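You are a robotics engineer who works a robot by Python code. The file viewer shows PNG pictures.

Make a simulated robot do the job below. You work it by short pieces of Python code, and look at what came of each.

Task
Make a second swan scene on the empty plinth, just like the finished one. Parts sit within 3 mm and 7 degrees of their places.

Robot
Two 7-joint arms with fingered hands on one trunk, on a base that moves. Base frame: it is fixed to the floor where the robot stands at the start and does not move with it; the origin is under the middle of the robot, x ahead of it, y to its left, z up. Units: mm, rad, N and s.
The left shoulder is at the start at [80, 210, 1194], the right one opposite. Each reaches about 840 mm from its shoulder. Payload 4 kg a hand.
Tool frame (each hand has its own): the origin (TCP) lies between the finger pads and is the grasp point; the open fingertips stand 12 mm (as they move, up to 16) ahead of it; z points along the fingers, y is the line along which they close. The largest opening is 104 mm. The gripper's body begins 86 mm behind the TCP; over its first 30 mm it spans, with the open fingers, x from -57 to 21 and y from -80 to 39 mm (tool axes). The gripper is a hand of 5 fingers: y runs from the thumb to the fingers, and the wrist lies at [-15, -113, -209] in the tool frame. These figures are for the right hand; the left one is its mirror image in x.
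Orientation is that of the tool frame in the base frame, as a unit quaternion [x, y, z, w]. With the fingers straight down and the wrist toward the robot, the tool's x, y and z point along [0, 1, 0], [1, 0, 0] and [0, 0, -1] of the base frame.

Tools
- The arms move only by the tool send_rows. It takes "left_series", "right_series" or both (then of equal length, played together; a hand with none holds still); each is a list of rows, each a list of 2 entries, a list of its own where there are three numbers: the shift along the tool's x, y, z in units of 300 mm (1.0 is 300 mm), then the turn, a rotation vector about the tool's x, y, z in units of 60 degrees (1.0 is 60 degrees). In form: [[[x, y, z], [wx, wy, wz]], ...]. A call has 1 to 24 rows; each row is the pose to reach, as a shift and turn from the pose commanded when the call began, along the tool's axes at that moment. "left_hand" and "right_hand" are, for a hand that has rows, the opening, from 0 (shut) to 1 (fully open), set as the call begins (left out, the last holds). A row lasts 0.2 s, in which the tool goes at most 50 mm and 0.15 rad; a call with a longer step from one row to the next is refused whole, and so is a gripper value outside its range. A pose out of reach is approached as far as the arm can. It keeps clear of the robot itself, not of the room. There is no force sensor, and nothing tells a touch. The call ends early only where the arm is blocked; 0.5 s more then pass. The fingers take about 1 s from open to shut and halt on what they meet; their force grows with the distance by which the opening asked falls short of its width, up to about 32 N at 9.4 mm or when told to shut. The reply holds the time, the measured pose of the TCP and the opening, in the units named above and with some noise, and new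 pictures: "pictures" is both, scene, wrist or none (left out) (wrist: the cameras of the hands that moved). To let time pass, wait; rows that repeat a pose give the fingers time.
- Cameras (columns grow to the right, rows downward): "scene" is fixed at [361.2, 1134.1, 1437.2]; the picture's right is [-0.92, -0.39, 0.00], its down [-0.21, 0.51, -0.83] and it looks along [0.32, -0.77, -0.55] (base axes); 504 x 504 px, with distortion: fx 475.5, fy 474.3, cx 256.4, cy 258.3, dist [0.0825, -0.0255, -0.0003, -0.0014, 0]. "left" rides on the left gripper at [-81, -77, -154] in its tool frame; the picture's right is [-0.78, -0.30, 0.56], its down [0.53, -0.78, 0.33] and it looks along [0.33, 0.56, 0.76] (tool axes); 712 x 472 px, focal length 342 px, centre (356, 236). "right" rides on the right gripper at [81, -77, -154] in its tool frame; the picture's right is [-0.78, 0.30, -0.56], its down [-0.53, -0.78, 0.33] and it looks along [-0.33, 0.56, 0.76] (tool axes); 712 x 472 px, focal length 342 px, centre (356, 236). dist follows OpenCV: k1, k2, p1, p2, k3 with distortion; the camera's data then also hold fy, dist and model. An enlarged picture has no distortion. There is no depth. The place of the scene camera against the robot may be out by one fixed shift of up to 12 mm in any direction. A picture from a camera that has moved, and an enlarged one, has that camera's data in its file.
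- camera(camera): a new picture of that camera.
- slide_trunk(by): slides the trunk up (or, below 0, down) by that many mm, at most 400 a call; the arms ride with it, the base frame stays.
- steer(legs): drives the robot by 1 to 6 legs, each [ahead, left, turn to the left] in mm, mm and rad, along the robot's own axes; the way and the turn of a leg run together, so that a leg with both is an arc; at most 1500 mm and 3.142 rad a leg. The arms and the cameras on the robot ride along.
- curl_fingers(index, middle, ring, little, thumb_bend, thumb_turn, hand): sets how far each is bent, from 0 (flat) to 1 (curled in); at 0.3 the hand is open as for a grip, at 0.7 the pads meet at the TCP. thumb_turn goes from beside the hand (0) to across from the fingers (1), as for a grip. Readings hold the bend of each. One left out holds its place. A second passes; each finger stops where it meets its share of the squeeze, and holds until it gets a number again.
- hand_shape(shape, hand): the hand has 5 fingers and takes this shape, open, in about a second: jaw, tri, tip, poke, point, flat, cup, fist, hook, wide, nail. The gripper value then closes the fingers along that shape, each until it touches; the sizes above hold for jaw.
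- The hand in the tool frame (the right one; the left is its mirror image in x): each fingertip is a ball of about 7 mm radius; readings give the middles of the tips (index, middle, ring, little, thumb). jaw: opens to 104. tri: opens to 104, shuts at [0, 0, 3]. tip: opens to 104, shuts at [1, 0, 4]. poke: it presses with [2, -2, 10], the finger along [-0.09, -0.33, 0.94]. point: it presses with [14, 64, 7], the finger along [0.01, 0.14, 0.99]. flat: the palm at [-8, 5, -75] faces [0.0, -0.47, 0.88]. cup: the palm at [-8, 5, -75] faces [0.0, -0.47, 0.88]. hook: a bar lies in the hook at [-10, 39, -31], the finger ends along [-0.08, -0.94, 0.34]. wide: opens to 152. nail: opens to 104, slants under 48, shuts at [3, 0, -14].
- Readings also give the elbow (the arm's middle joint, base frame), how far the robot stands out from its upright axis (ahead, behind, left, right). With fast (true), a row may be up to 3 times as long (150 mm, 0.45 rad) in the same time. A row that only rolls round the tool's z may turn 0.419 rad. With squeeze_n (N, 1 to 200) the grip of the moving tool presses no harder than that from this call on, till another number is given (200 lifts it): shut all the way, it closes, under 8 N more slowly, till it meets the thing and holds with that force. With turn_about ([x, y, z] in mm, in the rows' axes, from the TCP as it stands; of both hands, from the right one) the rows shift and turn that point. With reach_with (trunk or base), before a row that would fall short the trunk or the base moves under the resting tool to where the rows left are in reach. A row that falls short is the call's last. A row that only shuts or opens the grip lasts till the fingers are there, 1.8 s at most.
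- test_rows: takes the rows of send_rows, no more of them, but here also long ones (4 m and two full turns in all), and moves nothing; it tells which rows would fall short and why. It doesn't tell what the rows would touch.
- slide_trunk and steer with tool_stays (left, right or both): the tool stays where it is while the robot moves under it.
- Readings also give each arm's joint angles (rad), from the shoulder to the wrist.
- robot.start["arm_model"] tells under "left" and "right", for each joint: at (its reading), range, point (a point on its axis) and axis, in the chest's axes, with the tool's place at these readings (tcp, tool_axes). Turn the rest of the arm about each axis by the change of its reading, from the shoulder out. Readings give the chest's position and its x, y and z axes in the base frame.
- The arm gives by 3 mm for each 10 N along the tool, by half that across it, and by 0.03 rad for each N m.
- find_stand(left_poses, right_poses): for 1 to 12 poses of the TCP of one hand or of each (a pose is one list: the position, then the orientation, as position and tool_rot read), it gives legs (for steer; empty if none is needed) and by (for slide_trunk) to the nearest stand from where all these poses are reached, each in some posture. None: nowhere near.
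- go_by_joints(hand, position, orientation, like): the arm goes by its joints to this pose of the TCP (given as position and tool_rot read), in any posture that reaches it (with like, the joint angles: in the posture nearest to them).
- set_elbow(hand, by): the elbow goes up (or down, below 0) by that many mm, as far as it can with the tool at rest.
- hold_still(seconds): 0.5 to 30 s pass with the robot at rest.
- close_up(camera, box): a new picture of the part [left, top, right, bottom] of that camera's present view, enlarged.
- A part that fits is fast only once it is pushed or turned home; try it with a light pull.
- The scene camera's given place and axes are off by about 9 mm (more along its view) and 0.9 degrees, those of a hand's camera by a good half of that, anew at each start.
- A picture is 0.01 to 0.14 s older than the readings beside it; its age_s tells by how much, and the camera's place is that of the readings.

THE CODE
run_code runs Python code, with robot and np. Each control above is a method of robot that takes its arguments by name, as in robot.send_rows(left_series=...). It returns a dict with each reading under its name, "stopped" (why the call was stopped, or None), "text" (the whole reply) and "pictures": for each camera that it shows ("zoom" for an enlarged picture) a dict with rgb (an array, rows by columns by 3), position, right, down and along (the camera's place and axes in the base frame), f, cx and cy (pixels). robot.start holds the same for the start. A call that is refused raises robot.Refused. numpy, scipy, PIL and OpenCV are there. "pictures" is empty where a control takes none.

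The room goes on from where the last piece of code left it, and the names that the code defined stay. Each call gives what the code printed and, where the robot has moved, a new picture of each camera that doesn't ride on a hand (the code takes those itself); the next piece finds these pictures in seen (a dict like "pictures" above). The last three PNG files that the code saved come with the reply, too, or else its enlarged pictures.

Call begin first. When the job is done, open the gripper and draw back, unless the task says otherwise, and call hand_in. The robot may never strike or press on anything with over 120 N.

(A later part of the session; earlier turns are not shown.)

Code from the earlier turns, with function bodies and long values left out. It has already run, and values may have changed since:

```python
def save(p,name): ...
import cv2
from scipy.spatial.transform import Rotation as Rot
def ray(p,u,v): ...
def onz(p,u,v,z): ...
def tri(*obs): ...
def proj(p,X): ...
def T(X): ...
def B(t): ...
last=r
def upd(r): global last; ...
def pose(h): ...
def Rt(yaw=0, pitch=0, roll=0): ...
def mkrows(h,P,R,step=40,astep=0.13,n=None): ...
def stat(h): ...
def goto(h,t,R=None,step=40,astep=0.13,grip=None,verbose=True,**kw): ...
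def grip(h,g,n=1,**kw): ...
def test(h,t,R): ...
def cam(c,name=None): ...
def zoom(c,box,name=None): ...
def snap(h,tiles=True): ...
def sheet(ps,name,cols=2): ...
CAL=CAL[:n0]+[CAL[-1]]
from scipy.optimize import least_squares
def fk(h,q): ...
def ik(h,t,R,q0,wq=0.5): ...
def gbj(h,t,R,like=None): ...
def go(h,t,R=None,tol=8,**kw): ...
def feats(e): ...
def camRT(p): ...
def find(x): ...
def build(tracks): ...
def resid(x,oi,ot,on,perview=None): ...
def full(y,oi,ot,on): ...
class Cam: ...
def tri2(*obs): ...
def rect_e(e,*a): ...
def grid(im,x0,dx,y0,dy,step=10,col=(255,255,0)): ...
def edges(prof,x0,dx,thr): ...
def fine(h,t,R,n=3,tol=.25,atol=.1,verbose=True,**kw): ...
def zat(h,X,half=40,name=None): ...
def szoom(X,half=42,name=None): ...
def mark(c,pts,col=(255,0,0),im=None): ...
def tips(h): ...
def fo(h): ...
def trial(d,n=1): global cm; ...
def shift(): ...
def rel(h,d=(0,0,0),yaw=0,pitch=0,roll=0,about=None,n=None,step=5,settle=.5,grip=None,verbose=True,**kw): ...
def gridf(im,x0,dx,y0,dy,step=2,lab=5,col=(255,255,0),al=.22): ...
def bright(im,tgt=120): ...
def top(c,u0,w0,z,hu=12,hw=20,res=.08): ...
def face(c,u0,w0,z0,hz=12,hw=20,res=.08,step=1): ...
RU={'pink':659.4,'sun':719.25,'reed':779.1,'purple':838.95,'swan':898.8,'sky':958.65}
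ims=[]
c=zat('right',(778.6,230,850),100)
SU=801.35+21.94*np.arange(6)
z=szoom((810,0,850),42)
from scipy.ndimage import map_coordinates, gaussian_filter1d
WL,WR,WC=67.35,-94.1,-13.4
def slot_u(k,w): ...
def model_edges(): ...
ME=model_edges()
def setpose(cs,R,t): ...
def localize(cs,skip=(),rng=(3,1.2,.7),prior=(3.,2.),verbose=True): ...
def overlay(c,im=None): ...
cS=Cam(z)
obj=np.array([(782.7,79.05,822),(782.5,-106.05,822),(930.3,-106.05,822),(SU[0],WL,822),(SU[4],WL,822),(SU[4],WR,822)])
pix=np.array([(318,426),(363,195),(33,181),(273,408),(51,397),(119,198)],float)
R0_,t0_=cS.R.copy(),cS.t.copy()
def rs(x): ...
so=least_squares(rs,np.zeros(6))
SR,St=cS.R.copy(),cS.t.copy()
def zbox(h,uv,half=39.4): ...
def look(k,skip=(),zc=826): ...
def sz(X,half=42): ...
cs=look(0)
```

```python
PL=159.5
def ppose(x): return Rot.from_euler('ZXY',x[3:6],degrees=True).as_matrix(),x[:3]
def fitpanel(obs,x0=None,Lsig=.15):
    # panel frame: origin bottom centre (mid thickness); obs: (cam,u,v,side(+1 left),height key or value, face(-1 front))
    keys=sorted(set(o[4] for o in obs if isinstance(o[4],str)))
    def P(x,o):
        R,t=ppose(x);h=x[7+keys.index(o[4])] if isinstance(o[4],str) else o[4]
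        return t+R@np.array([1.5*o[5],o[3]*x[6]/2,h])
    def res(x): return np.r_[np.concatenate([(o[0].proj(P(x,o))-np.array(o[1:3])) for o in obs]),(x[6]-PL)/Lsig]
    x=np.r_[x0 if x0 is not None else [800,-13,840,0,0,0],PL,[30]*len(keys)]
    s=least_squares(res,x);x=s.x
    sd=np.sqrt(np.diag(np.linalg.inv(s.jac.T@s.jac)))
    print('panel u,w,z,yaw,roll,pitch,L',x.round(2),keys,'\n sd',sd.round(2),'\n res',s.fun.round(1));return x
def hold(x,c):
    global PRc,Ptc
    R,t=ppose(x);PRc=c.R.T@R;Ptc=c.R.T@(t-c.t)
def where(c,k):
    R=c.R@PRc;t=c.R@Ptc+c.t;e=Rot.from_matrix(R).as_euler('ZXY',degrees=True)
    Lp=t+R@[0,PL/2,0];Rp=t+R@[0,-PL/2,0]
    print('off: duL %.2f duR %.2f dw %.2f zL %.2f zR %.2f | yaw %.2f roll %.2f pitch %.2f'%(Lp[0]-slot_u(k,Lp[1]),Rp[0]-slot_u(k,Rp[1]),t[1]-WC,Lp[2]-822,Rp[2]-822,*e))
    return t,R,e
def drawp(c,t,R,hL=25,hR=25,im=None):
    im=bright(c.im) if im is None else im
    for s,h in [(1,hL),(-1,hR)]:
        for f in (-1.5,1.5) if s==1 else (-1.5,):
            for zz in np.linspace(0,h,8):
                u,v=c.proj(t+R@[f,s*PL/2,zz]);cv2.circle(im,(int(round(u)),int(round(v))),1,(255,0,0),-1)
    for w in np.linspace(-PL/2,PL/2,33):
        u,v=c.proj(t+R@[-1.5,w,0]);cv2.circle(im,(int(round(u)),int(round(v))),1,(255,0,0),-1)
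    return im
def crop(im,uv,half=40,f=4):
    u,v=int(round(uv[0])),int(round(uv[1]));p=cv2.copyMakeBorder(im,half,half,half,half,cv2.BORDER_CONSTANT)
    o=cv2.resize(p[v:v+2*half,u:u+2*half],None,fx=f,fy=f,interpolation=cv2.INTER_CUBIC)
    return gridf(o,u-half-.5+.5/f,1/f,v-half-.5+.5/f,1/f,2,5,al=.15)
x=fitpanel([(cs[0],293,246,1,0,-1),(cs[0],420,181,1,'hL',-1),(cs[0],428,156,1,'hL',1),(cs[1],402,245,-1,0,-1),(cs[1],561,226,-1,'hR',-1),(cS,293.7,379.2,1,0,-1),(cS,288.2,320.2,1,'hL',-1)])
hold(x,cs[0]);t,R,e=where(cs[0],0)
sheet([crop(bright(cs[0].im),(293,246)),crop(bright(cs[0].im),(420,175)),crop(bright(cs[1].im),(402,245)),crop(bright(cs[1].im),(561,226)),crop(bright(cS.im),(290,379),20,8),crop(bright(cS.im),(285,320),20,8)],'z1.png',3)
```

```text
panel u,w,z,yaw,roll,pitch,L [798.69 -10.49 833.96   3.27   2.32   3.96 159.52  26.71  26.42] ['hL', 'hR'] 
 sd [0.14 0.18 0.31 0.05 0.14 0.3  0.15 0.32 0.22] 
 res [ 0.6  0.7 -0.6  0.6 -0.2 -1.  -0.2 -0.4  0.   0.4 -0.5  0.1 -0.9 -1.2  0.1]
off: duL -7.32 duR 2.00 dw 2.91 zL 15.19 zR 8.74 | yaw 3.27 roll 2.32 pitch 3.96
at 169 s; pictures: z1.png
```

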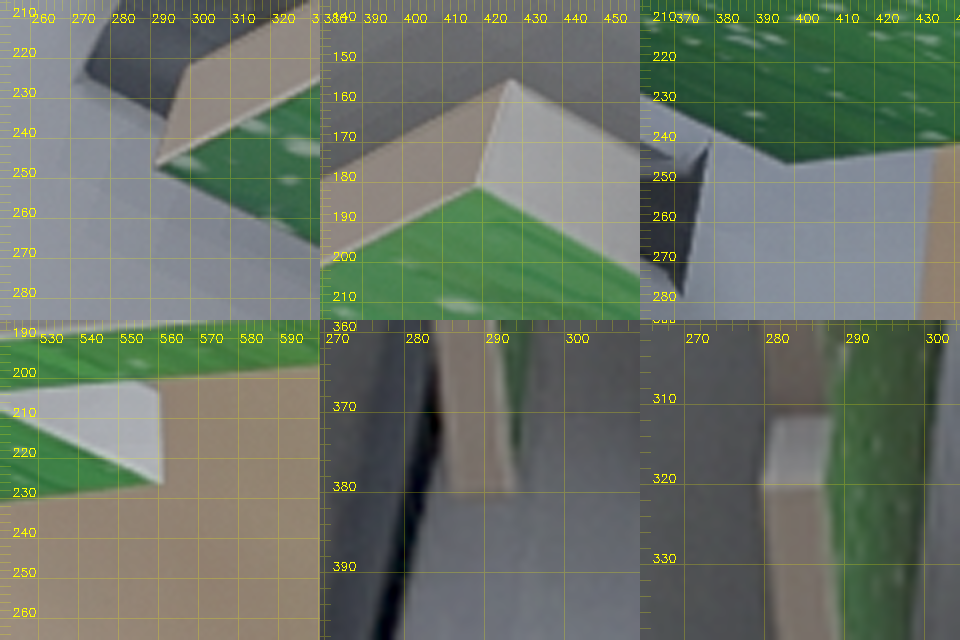

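```python
x=fitpanel([(cs[0],291.5,246.5,1,0,-1),(cs[0],419,181,1,'hL',-1),(cs[0],427.5,154.5,1,'hL',1),(cs[1],399,245.5,-1,0,-1),(cs[1],561,226.5,-1,'hR',-1),(cS,294.2,380.2,1,0,-1),(cS,285.8,380.2,1,0,1),(cS,288,320.5,1,'hL',-1),(cS,279.8,320.5,1,'hL',1)])
hold(x,cs[0]);t,R,e=where(cs[0],0)
def correct(k,t,R,hover,rot=True,roll=0,du=0,dw=0,step=3):
    Rg=Rot.from_euler('ZXY',[-0.08,roll,0],degrees=True).as_matrix()
    rv=np.degrees(Rot.from_matrix(Rg@R.T).as_rotvec())*(1 if rot else 0)
    return rel('right',np.array([SU[k]+du,WC+dw,822+hover])-t,yaw=rv[2],roll=rv[0],pitch=rv[1],about=t,step=step,settle=.7)
def show(cs,t,R,k,hL=26.5,hR=26.5,name='z1.png'):
    global cS
    cS=sz((SU[k],20,845))
    uv=cS.proj(t+R@[0,PL/2,10])
    a=drawp(cS,t,R,hL,hR);b=bright(cS.im)
    def cr(im):
        u,v=int(uv[0]),int(uv[1]);p=cv2.copyMakeBorder(im,90,90,90,90,cv2.BORDER_CONSTANT);return cv2.resize(p[v+90-59:v+90+59,u+90-89:u+90+89],(712,472),interpolation=cv2.INTER_CUBIC)
    big=cr(b)
    for f in (-1.5,1.5):
        for zz in np.linspace(0,hL,6):
            q=(cS.proj(t+R@[f,PL/2,zz])-[int(uv[0])-89,int(uv[1])-59]+.5)*4-.5;cv2.circle(big,(int(round(q[0])),int(round(q[1]))),2,(255,0,0),-1)
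    sheet([drawp(cs[0],t,R,hL,hR),drawp(cs[1],t,R,hL,hR),big,cv2.copyMakeBorder(cv2.resize(b,(472,472)),0,0,0,240,cv2.BORDER_CONSTANT)],name)
correct(0,t,R,5)
cs=look(0);t,R,e=where(cs[0],0);show(cs,t,R,0)
```

```text
panel u,w,z,yaw,roll,pitch,L [798.62 -10.42 833.59   3.23   2.37   4.1  159.51  26.87  26.9 ] ['hL', 'hR'] 
 sd [0.12 0.15 0.24 0.05 0.12 0.28 0.15 0.28 0.22] 
 res [ 0.4  0.5 -0.3  0.1 -0.5  0.  -0.1 -0.   0.   0.  -1.  -0.1 -0.3  0.2 -0.9 -1.1 -0.5 -0.8  0.1]
off: duL -7.33 duR 1.87 dw 2.98 zL 14.88 zR 8.29 | yaw 3.23 roll 2.37 pitch 4.10
right T=[801.1  52.9 885.1] yaw,roll,pitch=[-3.73 -2.21 -8.48] w=0.2 q=[-0.38  0.15  0.41  1.78 -0.11 -1.13  0.02] elbow=[383.  61. 952.] stop=None
loc n=252 inl=226 med=0.074 [ 0.27 -2.01 -0.28 -0.04 -0.13  1.12]
off: duL 0.45 duR 0.34 dw -0.41 zL 5.85 zR 6.04 | yaw -0.12 roll -0.07 pitch -0.31
at 171 s; pictures: scene, z1.png
```

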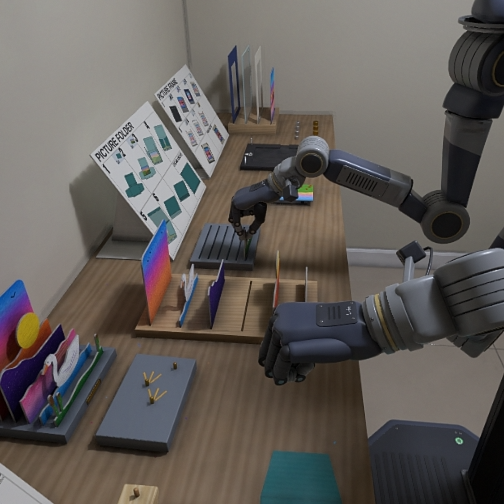

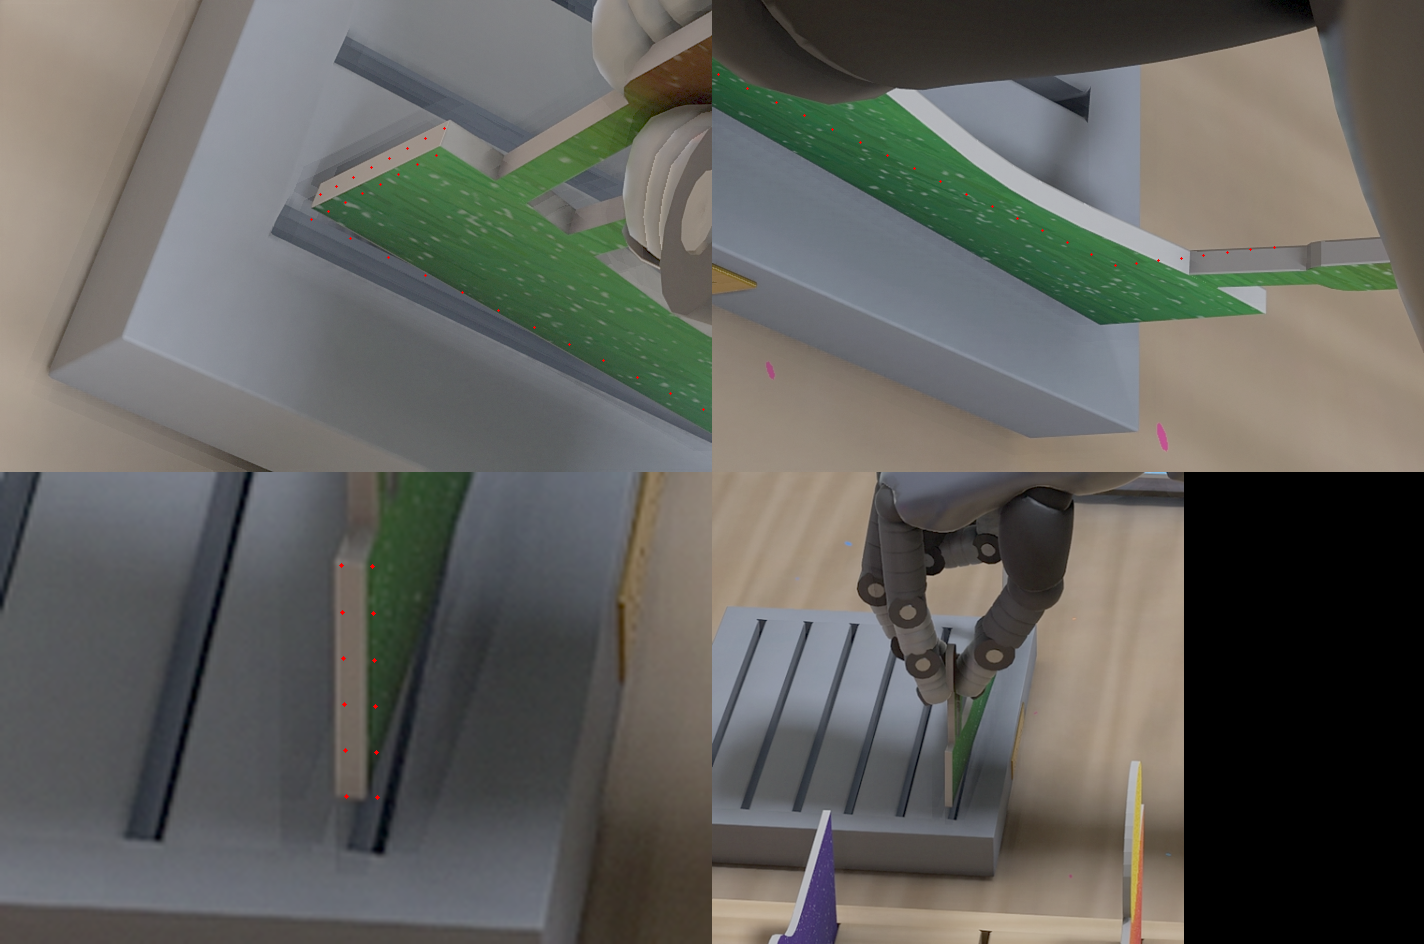

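```python
A=cs;print(last['right_fingertips'])
upd(robot.hold_still(seconds=3));print(last['right_fingertips'])
cs=look(0);cS=sz((SU[0],20,845))
sheet([bright(A[0].im),bright(A[1].im),bright(cs[0].im),bright(cs[1].im)],'z1.png')
uv=cS.proj(t+R@[0,PL/2,0]);uv2=cS.proj(t+R@[0,PL/2,26.5])
sheet([crop(bright(cs[0].im),(312,206)),crop(bright(cs[0].im),(443,140)),crop(bright(cs[1].im),(388,324)),crop(bright(cs[1].im),(553,313)),crop(bright(cS.im),uv,20,8),crop(bright(cS.im),uv2,20,8)],'z2.png',3)
```

```text
[[8.5, 3.6, 3.1], [-9.1, 5.5, 3.9], [-24.7, -4.9, -64.8], [-36.8, -6.2, -69.5], [0.2, -6.3, 1.7]]
[[8.5, 3.6, 3.1], [-9.1, 5.5, 3.9], [-24.7, -4.9, -64.8], [-36.8, -6.2, -69.5], [0.2, -6.3, 1.7]]
loc n=251 inl=225 med=0.080 [ 0.3  -2.09 -0.31  0.01 -0.16  1.12]
at 174 s; pictures: scene, z1.png, z2.png
```

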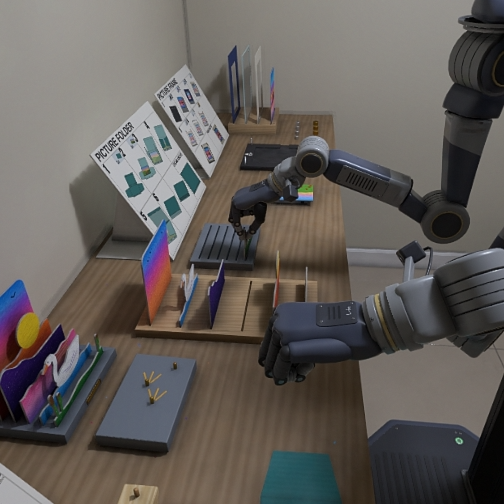

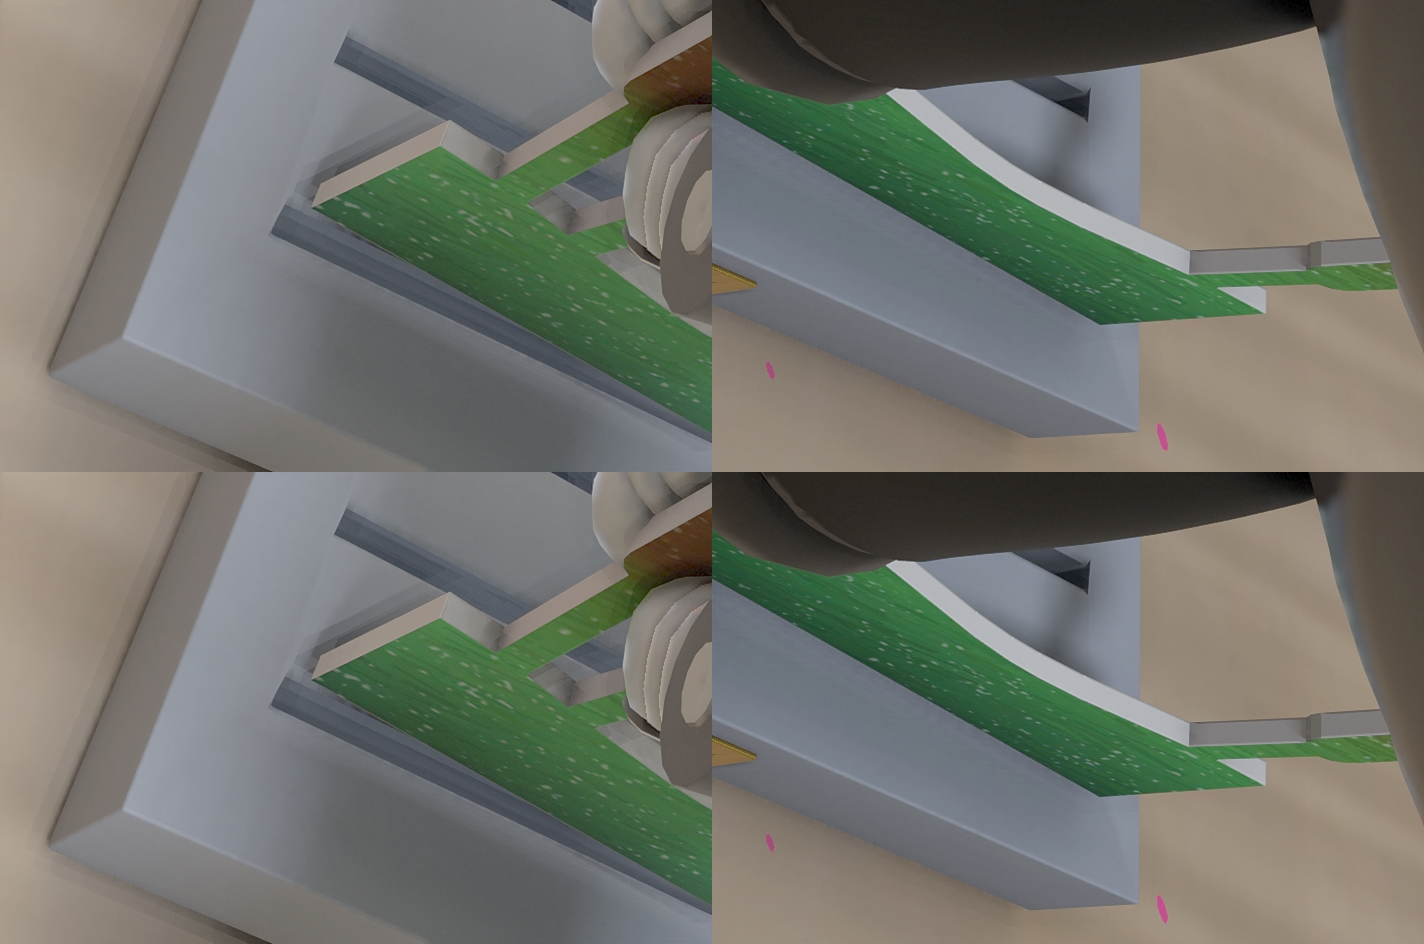

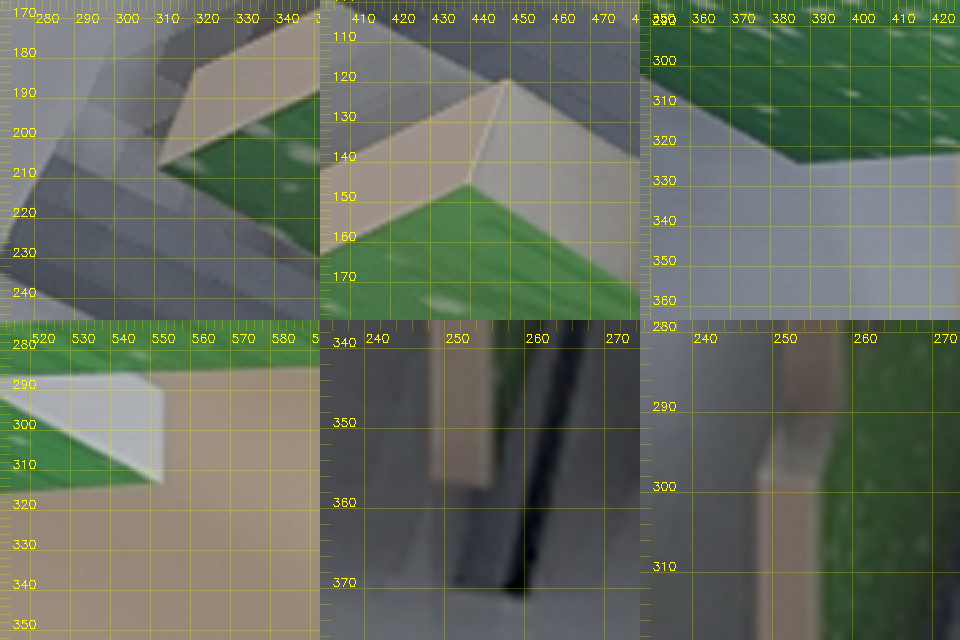

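```python
x=fitpanel([(cs[0],311.5,207,1,0,-1),(cs[0],440,145,1,'hL',-1),(cs[0],449,119,1,'hL',1),(cs[1],387,324.5,-1,0,-1),(cs[1],553.5,313.5,-1,'hR',-1),(cS,255.8,357.2,1,0,-1),(cS,248.1,357,1,0,1),(cS,255.8,298.5,1,'hL',-1),(cS,248.2,298,1,'hL',1)])
RES=.12
def prect(c,t,R,w0,h0,hw,hh):
    return c.rect(t+R@[-1.5,w0+hw,h0+hh],R@[0,-RES,0],R@[0,0,-RES],int(round(2*hw/RES))+1,int(round(2*hh/RES))+1)
def hp(im):
    g=np.log(im.astype(np.float32).mean(2)+15);return cv2.GaussianBlur(g,(0,0),1.3)-cv2.GaussianBlur(g,(0,0),10)
def inside(c,t,R,w0,h0,hw,hh):
    uv=c.proj(np.array([t+R@[-1.5,w0+a*hw,h0+b*hh] for a in(-1,1) for b in(-1,1)]));return (uv>1).all() and (uv<[c.im.shape[1]-2,c.im.shape[0]-2]).all()
def maketmpl(cs,x,patches,hw=6,hh=4.2):
    global TM
    R,t=ppose(x);TM=[];hold(x,cs[0])
    for ci,w0,h0 in patches:
        if inside(cs[ci],t,R,w0,h0,hw,hh): TM.append((ci,w0,h0,hw,hh,hp(prect(cs[ci],t,R,w0,h0,hw,hh))[4:-4,4:-4]))
    print('templates',len(TM))
def scene_end(cS,t,R,hmax=14,rng=4.,usebottom=True):
    r=.1;n0=rng+3;im=cS.rect(t+R@[n0,PL/2,hmax],R@[-r,0,0],R@[0,0,-r],int(2*n0/r)+1,int((hmax+6)/r)).astype(np.float32)
    a=np.log(im[...,0]+10)-np.log(im[...,2]+10)+.4*np.log(im.mean(2)+10)-2*np.abs(np.log(im[...,1]+10)-.5*np.log(im[...,0]+10)-.5*np.log(im[...,2]+10))
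    a=np.minimum(a,np.percentile(a,93))
    hb=3 if usebottom else max(3,822-t[2]+2)
    p=a[:int((hmax-hb)/r)].mean(0);ker=np.r_[-np.ones(8)/16,np.ones(30)/30,-np.ones(8)/16];sc=np.convolve(p,ker,'valid');j=sc.argmax();jc=j+22.5;n=n0-jc*r
    q=a[:,int(jc-10):int(jc+11)].mean(1);g=gaussian_filter1d(q,4,order=1);lo=int((hmax-4)/r);jj=lo+g[lo:-8].argmin();hbot=hmax-jj*r
    hm=(hmax+hb)/2
    return n,hm,hbot,sc[j]
def track(cs,cS,k,big=9.,usebottom=True,verbose=True,scene=True):
    R=cs[0].R@PRc;t=cs[0].R@Ptc+cs[0].t;R0_,t0_=R.copy(),t.copy();x=np.zeros(6)
    pin=R0_.T@(T(pose('right')[0])-t0_)
    def P(x):
        Rn_=Rot.from_rotvec(np.radians(x[3:])).as_matrix()@R0_;return Rn_,t0_+R0_@pin+x[:3]-Rn_@pin
    for it,mg in enumerate([big,3.,1.5]):
        obs=[];sc_=[]
        for ci,w0,h0,hw,hh,tm in TM:
            mh=mg*2.5 if it==0 else mg;mw=mg*1.5 if it==0 else mg
            mh=round(mh/RES)*RES;mw=round(mw/RES)*RES
            im=hp(prect(cs[ci],t,R,w0,h0,hw+mw,hh+mh));rs=cv2.matchTemplate(im,tm,cv2.TM_CCOEFF_NORMED);_,mx,_,(a,b)=cv2.minMaxLoc(rs);sc_.append(round(mx,2))
            if mx<.55: continue
            dw=-(a-4)*RES+mw;dh=-(b-4)*RES+mh
            obs.append((cs[ci],np.array([-1.5,w0,h0]),cs[ci].proj(t+R@[-1.5,w0+dw,h0+dh]),(1,1)))
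        if scene and it>0:
            n,hm,hb,s_=scene_end(cS,t,R,usebottom=usebottom,rng=4. if it==1 else 2.)
            obs.append((cS,np.array([0,PL/2,hm]),cS.proj(t+R@[n,PL/2,hm]),(3,0)))
            if usebottom: obs.append((cS,np.array([0,PL/2,0]),cS.proj(t+R@[n,PL/2,hb]),(0,2)))
        def res(x):
            Rn_,tn_=P(x);return np.r_[np.concatenate([(c.proj(tn_+Rn_@p)-q)*wt for c,p,q,wt in obs]),x[:3]/.6,x[3:]/4]
        s=least_squares(res,x,loss='soft_l1',f_scale=1.5);x=s.x;R,t=P(x)
    if verbose: print('ncc',sc_,'slip',x.round(2),'rms %.2f'%np.sqrt(np.mean(s.fun[:-6]**2)),('scene %.2f %.2f %.2f'%(n,hb,s_)) if scene else '')
    e=Rot.from_matrix(R).as_euler('ZXY',degrees=True);hold(np.r_[t,e],cs[0]);return where(cs[0],k)
def measure(k,skip=(),**kw):
    global cs,cS
    cs=look(k,skip);cS=sz((SU[k],20,845));return track(cs,cS,k,**kw)
R,t=ppose(x)
maketmpl(cs,x,[(0,72,6),(0,72,20),(0,58,7),(0,58,17),(0,45,7),(1,-72,6),(1,-72,20),(1,-58,7),(1,-58,17),(1,-44,6),(1,-44,16)])
t,R,e=track(cs,cS,0)
correct(0,t,R,5)
t,R,e=measure(0);show(cs,t,R,0);print(last['right_fingertips'])
```

```text
panel u,w,z,yaw,roll,pitch,L [798.51 -13.26 827.04  -3.35   0.66  -1.13 159.5   26.92  27.1 ] ['hL', 'hR'] 
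 sd [0.13 0.17 0.24 0.05 0.12 0.28 0.15 0.29 0.22] 
 res [-0.2  0.1 -0.5  0.   0.4  0.2  0.   0.1 -0.  -0.1 -0.4  0.1 -0.3 -0.5 -0.4 -0.2 -0.5 -0.5  0. ]
templates 11
ncc [0.99, 0.99, 0.97, 0.98, 0.97, 0.99, 0.98, 1.0, 0.99, 0.99, 0.96] slip [-0.03  0.02  0.14  0.05  0.08  0.04] rms 0.51 scene -0.25 -0.30 0.62
off: duL 1.58 duR -7.41 dw 0.20 zL 6.11 zR 4.15 | yaw -3.31 roll 0.70 pitch -1.05
right T=[803.3  52.6 883.2] yaw,roll,pitch=[-0.3  -2.81 -7.38] w=0.2 q=[-0.36  0.16  0.41  1.77 -0.07 -1.14 -0.07] elbow=[386.  66. 953.] stop=None
loc n=295 inl=267 med=0.096 [-1.93 -2.79 -1.28  0.06 -0.26  1.88]
ncc [0.98, 0.98, 0.94, 0.96, 0.96, 0.98, 0.99, 0.99, 0.98, 0.98, 0.96] slip [-0.11  0.04  0.13  0.05 -0.08  0.  ] rms 0.33 scene -0.15 -0.20 0.57
off: duL 0.28 duR 0.61 dw 0.53 zL 4.81 zR 4.68 | yaw 0.04 roll 0.05 pitch -0.16
[[8.5, 3.6, 3.1], [-9.1, 5.5, 3.9], [-24.7, -4.9, -64.8], [-36.8, -6.2, -69.5], [0.2, -6.3, 1.7]]
at 175 s; pictures: scene, z1.png
```

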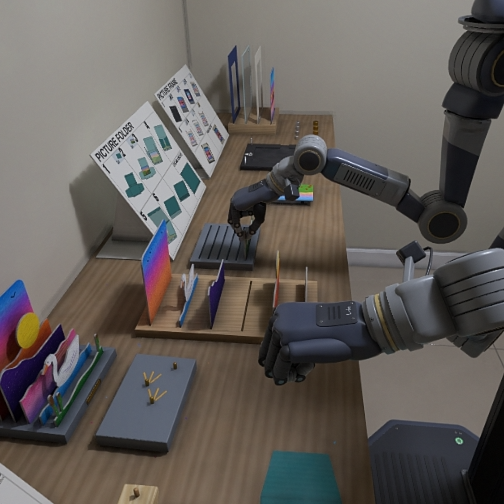

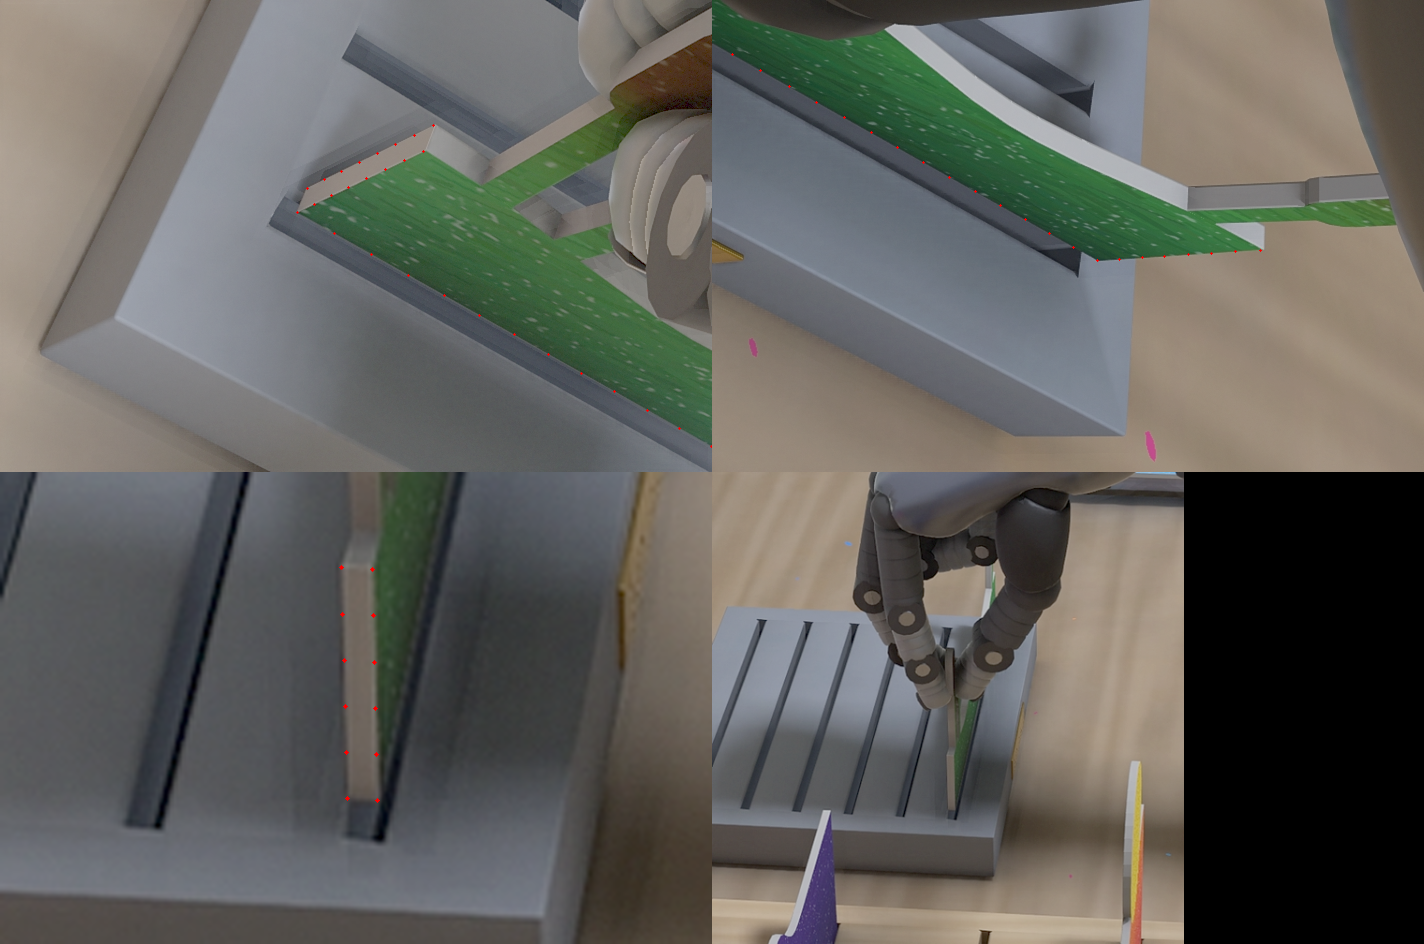

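```python
rel('right',(-.3,-.4,-3.5),step=2);t,R,e=measure(0,big=4)
dL=(t+R@[0,PL/2,0])[0]-SU[0];dR=(t+R@[0,-PL/2,0])[0]-SU[0]
if max(abs(dL),abs(dR))<.9 and abs(t[1]-WC)<.9:
    rel('right',(-.5*(t[0]-SU[0]),-.5*(t[1]-WC),-3.5),step=1);t,R,e=measure(0,big=4,usebottom=False)
show(cs,t,R,0);print(last['right_fingertips'])
```

```text
right T=[803.2  52.1 880.1] yaw,roll,pitch=[-0.3  -2.81 -7.38] w=0.2 q=[-0.36  0.16  0.41  1.77 -0.06 -1.13 -0.08] elbow=[384.  65. 956.] stop=None
loc n=272 inl=231 med=0.110 [ 0.19 -1.78 -0.32 -0.92 -0.88  0.75]
ncc [0.97, 0.98, 0.92, 0.96, 0.94, 0.98, 0.98, 0.99, 0.98, 0.97, 0.95] slip [-0.1   0.03  0.23  0.07 -0.    0.03] rms 0.16 scene -0.05 0.00 0.59
off: duL 0.10 duR 0.53 dw -0.30 zL 1.18 zR 0.80 | yaw 0.08 roll 0.14 pitch -0.14
right T=[802.4  52.3 876.4] yaw,roll,pitch=[-0.3  -2.81 -7.38] w=0.2 q=[-0.36  0.15  0.41  1.76 -0.06 -1.12 -0.07] elbow=[384.  64. 954.] stop=None
loc n=285 inl=251 med=0.091 [-0.53 -3.14 -0.53  1.07  0.06  0.78]
ncc [0.91, 0.98, 0.9, 0.97, 0.92, 0.97, 0.98, 0.99, 0.97, 0.94, 0.95] slip [-0.13  0.14  0.29  0.07  0.02  0.01] rms 0.14 scene -0.05 2.60 0.54
off: duL -0.02 duR 0.40 dw 0.05 zL -2.00 zR -2.57 | yaw 0.07 roll 0.20 pitch -0.12
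[[8.5, 3.6, 3.1], [-9.1, 5.5, 3.9], [-24.7, -4.9, -64.8], [-36.8, -6.2, -69.5], [0.2, -6.3, 1.7]]
at 178 s; pictures: scene, z1.png
```

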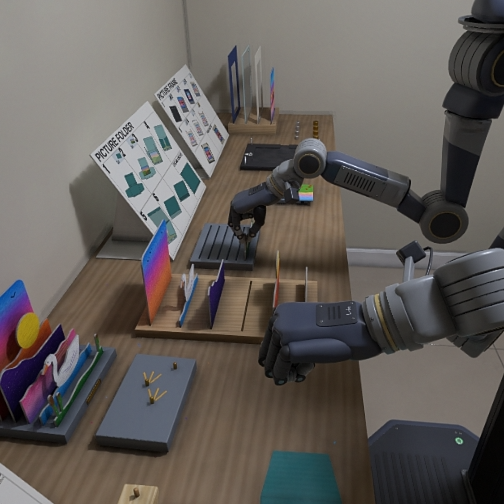

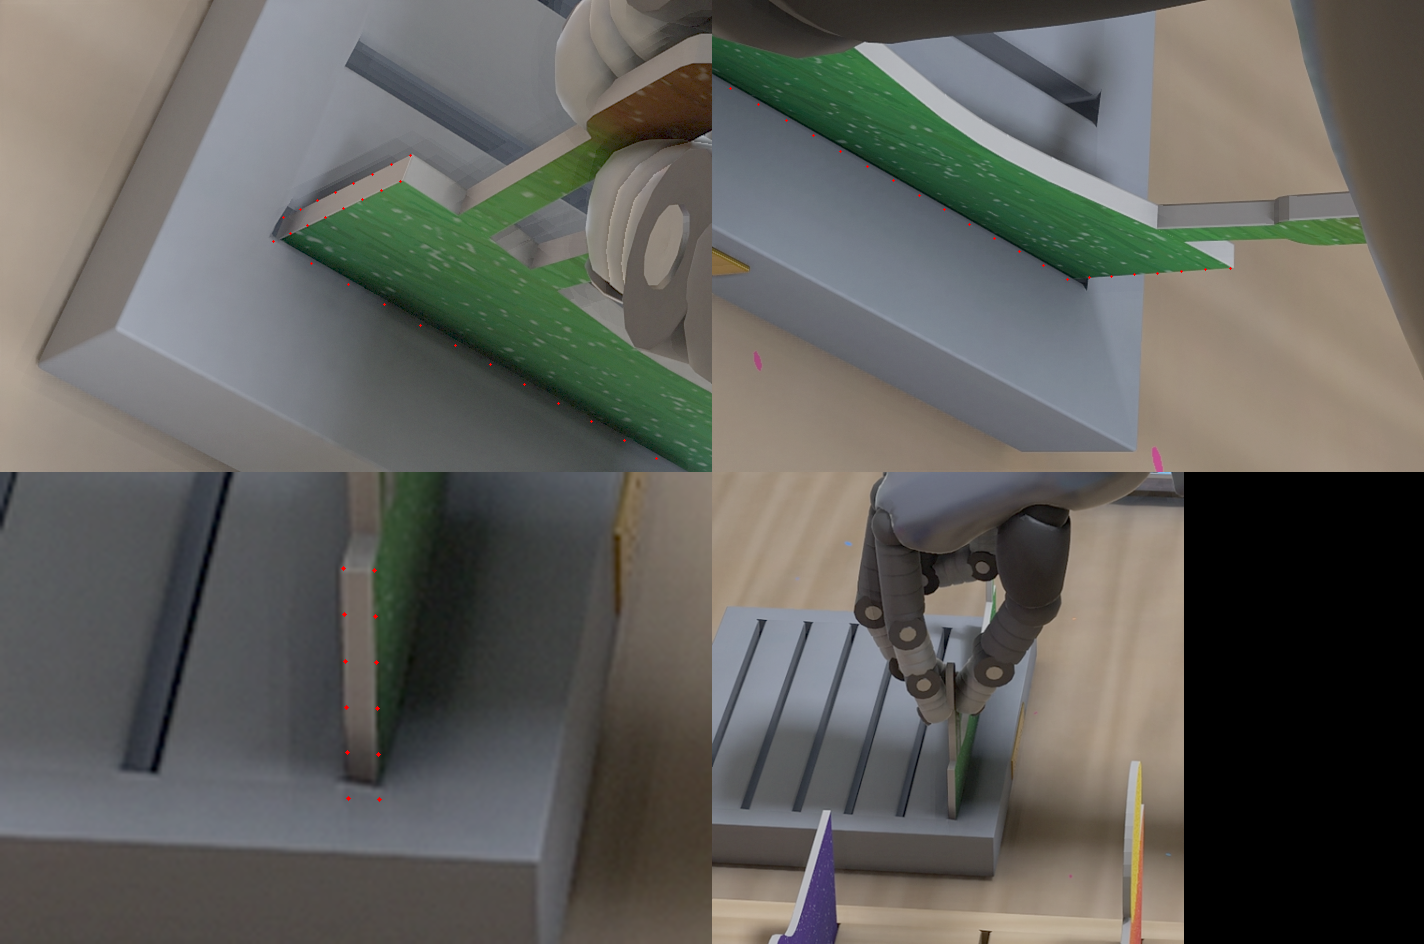

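```python
rel('right',(0,0,-5),step=1.5);t,R,e=measure(0,big=3,usebottom=False)
rel('right',(0,0,-5.5),step=1.5);t,R,e=measure(0,big=3,usebottom=False,scene=False)
show(cs,t,R,0);print(last['right_fingertips'])
```

```text
right T=[803.1  52.7 871.6] yaw,roll,pitch=[-0.3  -2.81 -7.38] w=0.2 q=[-0.36  0.14  0.41  1.75 -0.06 -1.1  -0.07] elbow=[383.  63. 957.] stop=None
loc n=276 inl=241 med=0.096 [-0.1  -1.67  0.38  0.34 -0.23  0.9 ]
ncc [0.27, 0.98, 0.56, 0.97, 0.46, 0.29, 0.98, 0.28, 0.97, 0.27, 0.96] slip [-0.11  0.    0.01  0.11 -0.2  -0.07] rms 0.12 scene 0.05 -5.10 0.54
off: duL 0.11 duR 0.32 dw 0.21 zL -6.72 zR -7.54 | yaw -0.00 roll 0.29 pitch -0.32
right T=[802.3  53.6 866.7] yaw,roll,pitch=[-0.3  -2.74 -7.47] w=0.2 q=[-0.36  0.13  0.4   1.74 -0.06 -1.08 -0.06] elbow=[380.  62. 955.] stop=None
loc n=270 inl=237 med=0.112 [-2.48 -2.06 -0.69  0.4  -0.21 -0.51]
ncc [0.11, 0.97, 0.06, 0.91, 0.13, 0.18, 0.98, 0.21, 0.95, 0.13, 0.92] slip [ 0.02 -0.11  0.05 -0.34 -0.56  0.07] rms 0.01 
off: duL -0.03 duR 0.34 dw 0.62 zL -12.21 zR -12.10 | yaw 0.05 roll -0.04 pitch -0.87
[[8.5, 3.6, 3.1], [-9.0, 4.4, 4.0], [-24.7, -4.9, -64.8], [-36.8, -6.2, -69.5], [0.2, -6.3, 1.7]]
at 181 s; pictures: scene, z1.png
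```

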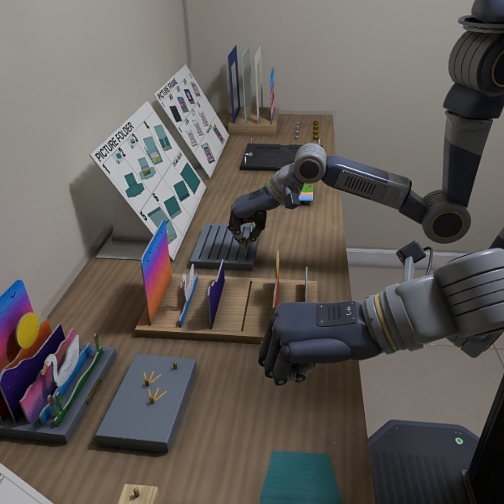

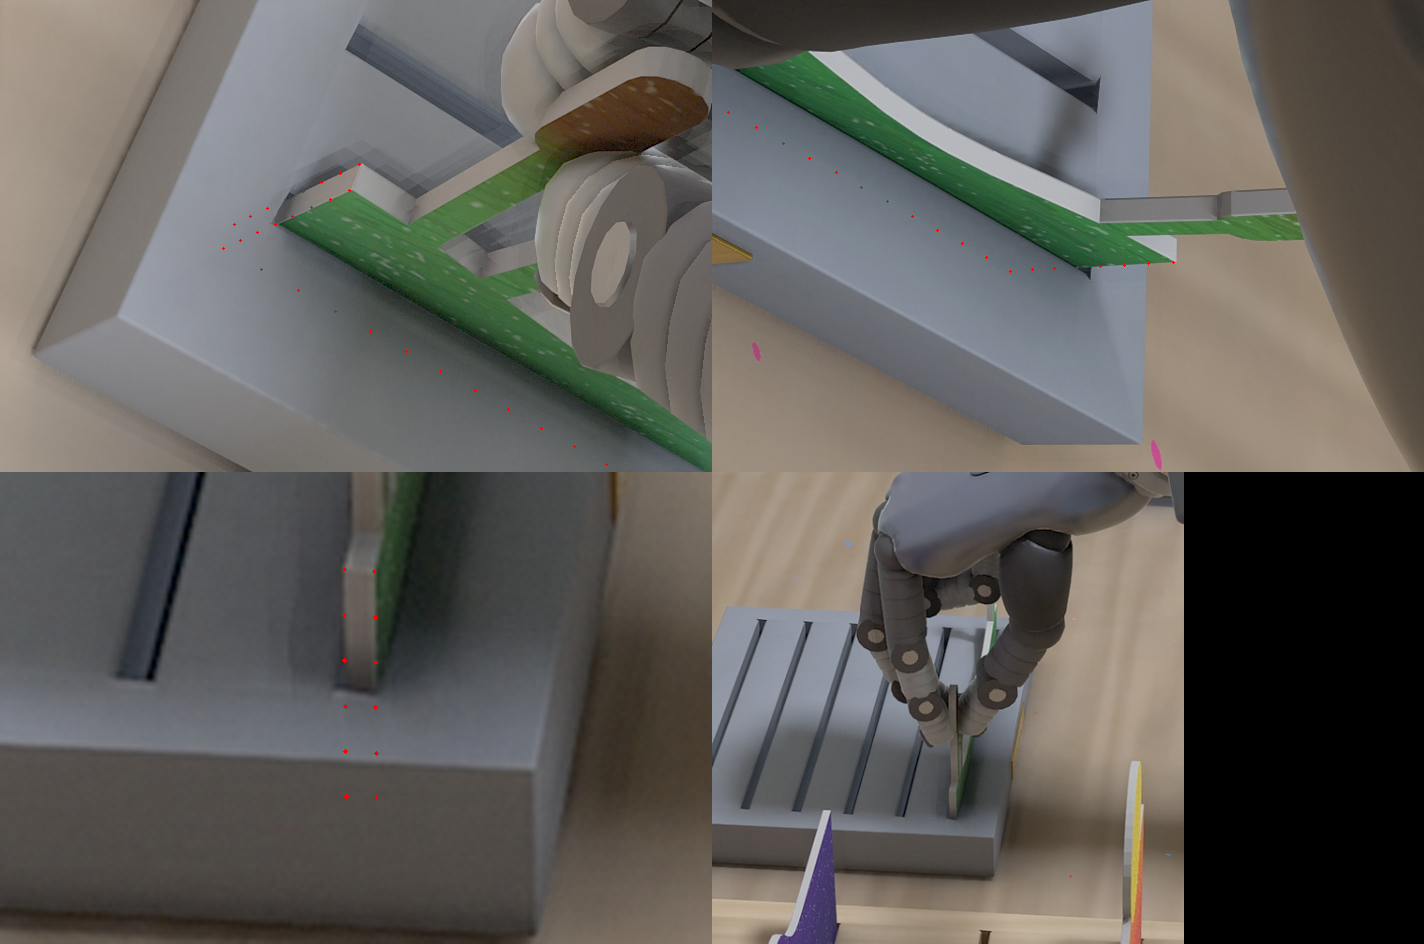

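```python
grip('right',0.12,n=4);upd(robot.hold_still(seconds=.5));print(last['right_fingertips'])
rel('right',(0,0,35),step=5)
a=bright(sz((SU[0],20,845)).im)
go('right',(800,60,985),Rt(pitch=-5),step=20)
go('right',(860,212,985),Rt(pitch=-5),step=25)
go('right',(RU['swan']+1,213,935),Rt(pitch=-5),step=15)
upd(robot.hold_still(seconds=.8));print(stat('right'))
c=zat('right',(898,250,850),90);save({'rgb':bright(c.im)},'z1.png')
sheet([a,bright(sz((898,224,890),50).im)],'z2.png')
c1=zat('right',(898,300,825),40)
sheet([top(c1,RU['swan'],300,820),face(c,RU['swan']-1.5,230,865,50,85,.25,2)[:300,:500]],'z3.png')
```

```text
[[7.9, 12.7, 4.0], [-9.5, 13.0, 4.5], [-24.8, -7.5, -55.3], [-36.4, -9.4, -61.7], [-0.9, -14.6, 1.3]]
right T=[802.   52.1 902. ] yaw,roll,pitch=[-0.3  -2.88 -7.29] w=13.9 q=[-0.35  0.19  0.4   1.81 -0.07 -1.2  -0.09] elbow=[397.  68. 958.] stop=None
right T=[799.6  57.9 984. ] yaw,roll,pitch=[-0.4  -0.2  -4.72] w=13.9 q=[-0.36  0.42  0.45  1.92 -0.1  -1.56 -0.15] elbow=[460.  96. 972.] stop=None
right T=[860.8 215.2 985.6] yaw,roll,pitch=[ 0.19  0.33 -4.89] w=13.9 q=[-0.58  0.64  0.27  1.55 -0.36 -1.44  0.22] elbow=[ 496.  139. 1001.] stop=None
right T=[898.7 213.3 933.5] yaw,roll,pitch=[ 0.17 -0.23 -5.29] w=13.9 q=[-0.52  0.64  0.28  1.34 -0.35 -1.23  0.24] elbow=[ 502.  139. 1003.] stop=None
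right T=[898.6 213.4 933.6] yaw,roll,pitch=[ 0.17 -0.23 -5.29] w=13.9 q=[-0.53  0.64  0.28  1.34 -0.35 -1.23  0.24] elbow=[ 502.  139. 1003.] stop=None
at 192 s; pictures: scene, z1.png, z2.png, z3.png
```

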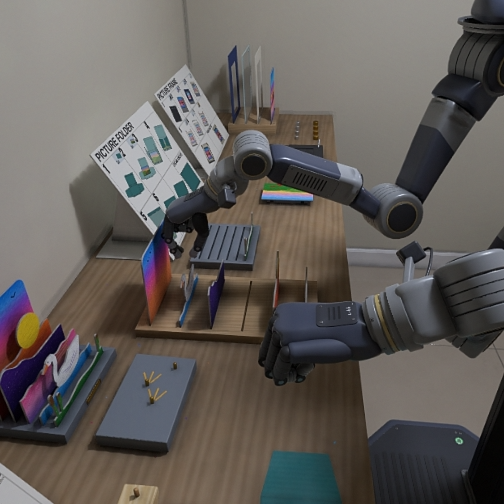

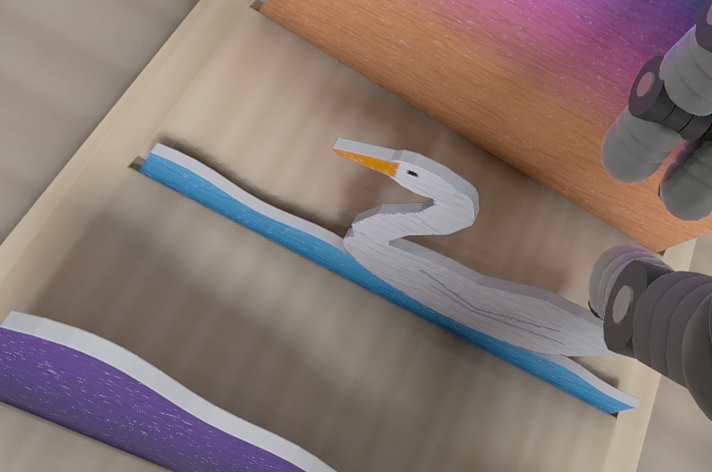

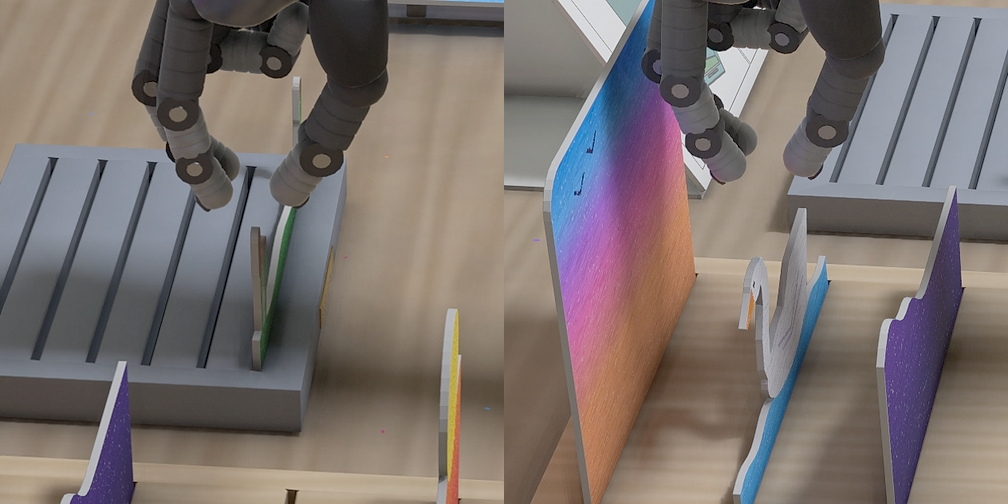

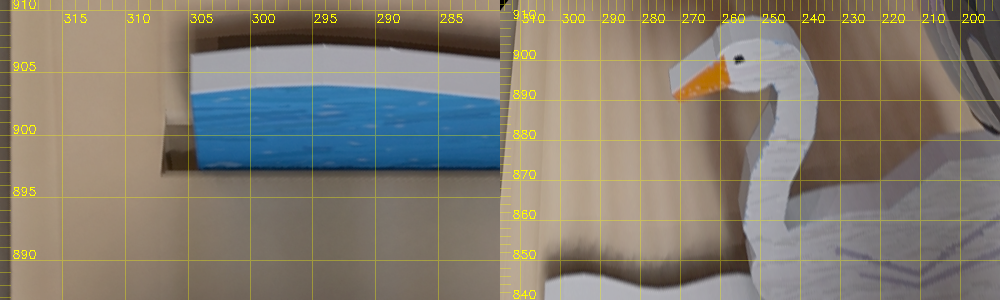

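```python
rel('right',(1.0,-1.5,-45),step=8)
a=bright(sz((898,224,880),50).im)
rel('right',(0,0,-30.5),step=5);print(tips('right'))
sheet([a,bright(sz((898,224,880),50).im)],'z2.png')
c=zat('right',(898,230,850),90);save({'rgb':bright(c.im)},'z1.png')
```

```text
right T=[901.  210.7 889.8] yaw,roll,pitch=[ 0.17 -0.23 -5.29] w=13.9 q=[-0.52  0.59  0.28  1.26 -0.35 -1.11  0.27] elbow=[490. 128. 996.] stop=None
right T=[900.2 211.7 859.7] yaw,roll,pitch=[ 0.17 -0.23 -5.29] w=13.9 q=[-0.54  0.56  0.31  1.2  -0.36 -1.02  0.29] elbow=[479. 127. 987.] stop=None
[[913.237 219.673 856.858]
 [913.632 202.272 856.456]
 [887.747 187.124 914.169]
 [885.298 175.541 920.412]
 [885.83  210.794 857.062]]
at 196 s; pictures: scene, z2.png, z1.png
```

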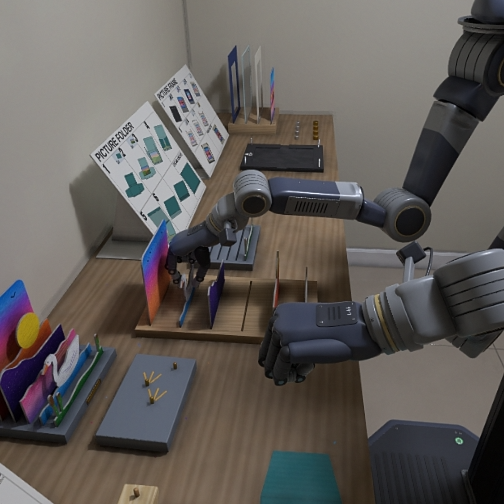

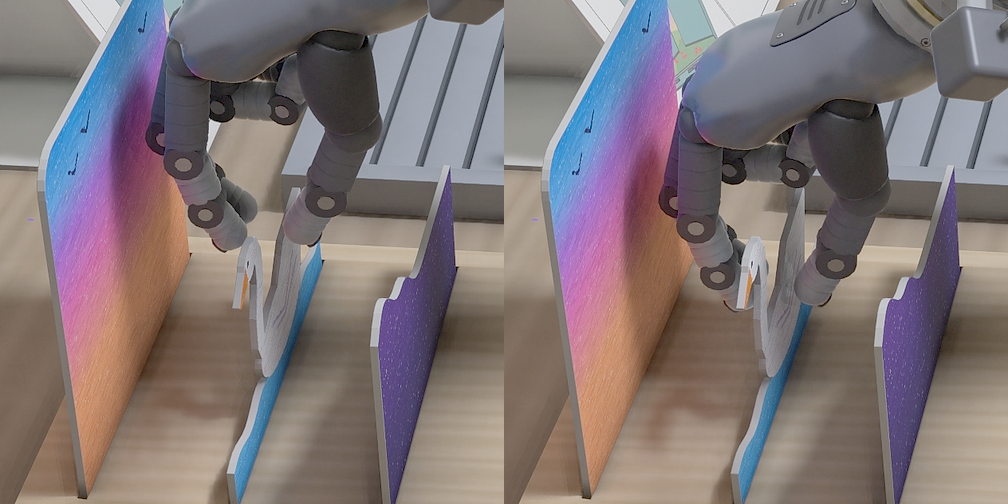

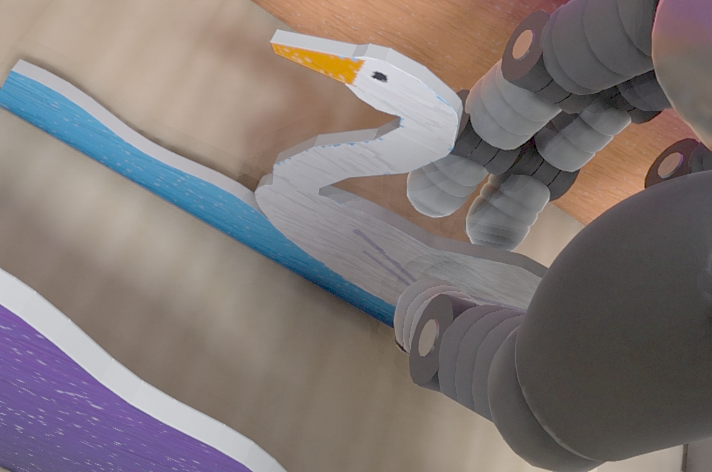

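```python
rel('right',(-.4,0,-3),step=3)
grip('right',0.0,n=4,squeeze_n=15);upd(robot.hold_still(seconds=.5));print(stat('right'),last['right_fingertips'])
ims=[bright(sz((898,224,880),50).im)]
for dz in [10,14]:
    rel('right',(0,0,dz),step=2);print(last['right_fingertips'])
    ims.append(bright(sz((898,224,880),50).im))
sheet(ims,'z2.png',3);c=zat('right',(898,230,850),110);save({'rgb':bright(c.im)},'z1.png')
```

```text
right T=[900.5 211.2 855.9] yaw,roll,pitch=[ 0.17 -0.23 -5.29] w=13.9 q=[-0.54  0.56  0.31  1.19 -0.36 -1.01  0.29] elbow=[480. 128. 989.] stop=None
right T=[900.4 210.6 856.1] yaw,roll,pitch=[ 0.17 -0.23 -5.29] w=0.2 q=[-0.54  0.55  0.31  1.2  -0.36 -1.01  0.29] elbow=[480. 128. 989.] stop=None [[7.8, 5.0, 4.2], [-8.7, 4.6, 2.0], [-24.6, -5.9, -65.5], [-36.9, -5.8, -70.4], [-0.2, -8.2, 2.2]]
right T=[902.  211.5 865.8] yaw,roll,pitch=[ 0.17 -0.23 -5.29] w=0.2 q=[-0.54  0.56  0.31  1.22 -0.36 -1.04  0.28] elbow=[484. 127. 990.] stop=None
[[7.8, 5.0, 4.2], [-8.7, 4.6, 2.0], [-24.4, -5.0, -65.4], [-37.0, -5.2, -71.2], [-0.2, -8.2, 2.2]]
right T=[898.6 210.7 880.8] yaw,roll,pitch=[ 0.17 -0.23 -5.29] w=0.2 q=[-0.54  0.57  0.31  1.25 -0.36 -1.08  0.27] elbow=[484. 128. 991.] stop=None
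[[7.8, 5.0, 4.2], [-8.7, 4.6, 2.0], [-24.4, -5.0, -65.4], [-37.0, -5.2, -71.2], [-0.2, -8.2, 2.2]]
at 204 s; pictures: scene, z2.png, z1.png
```

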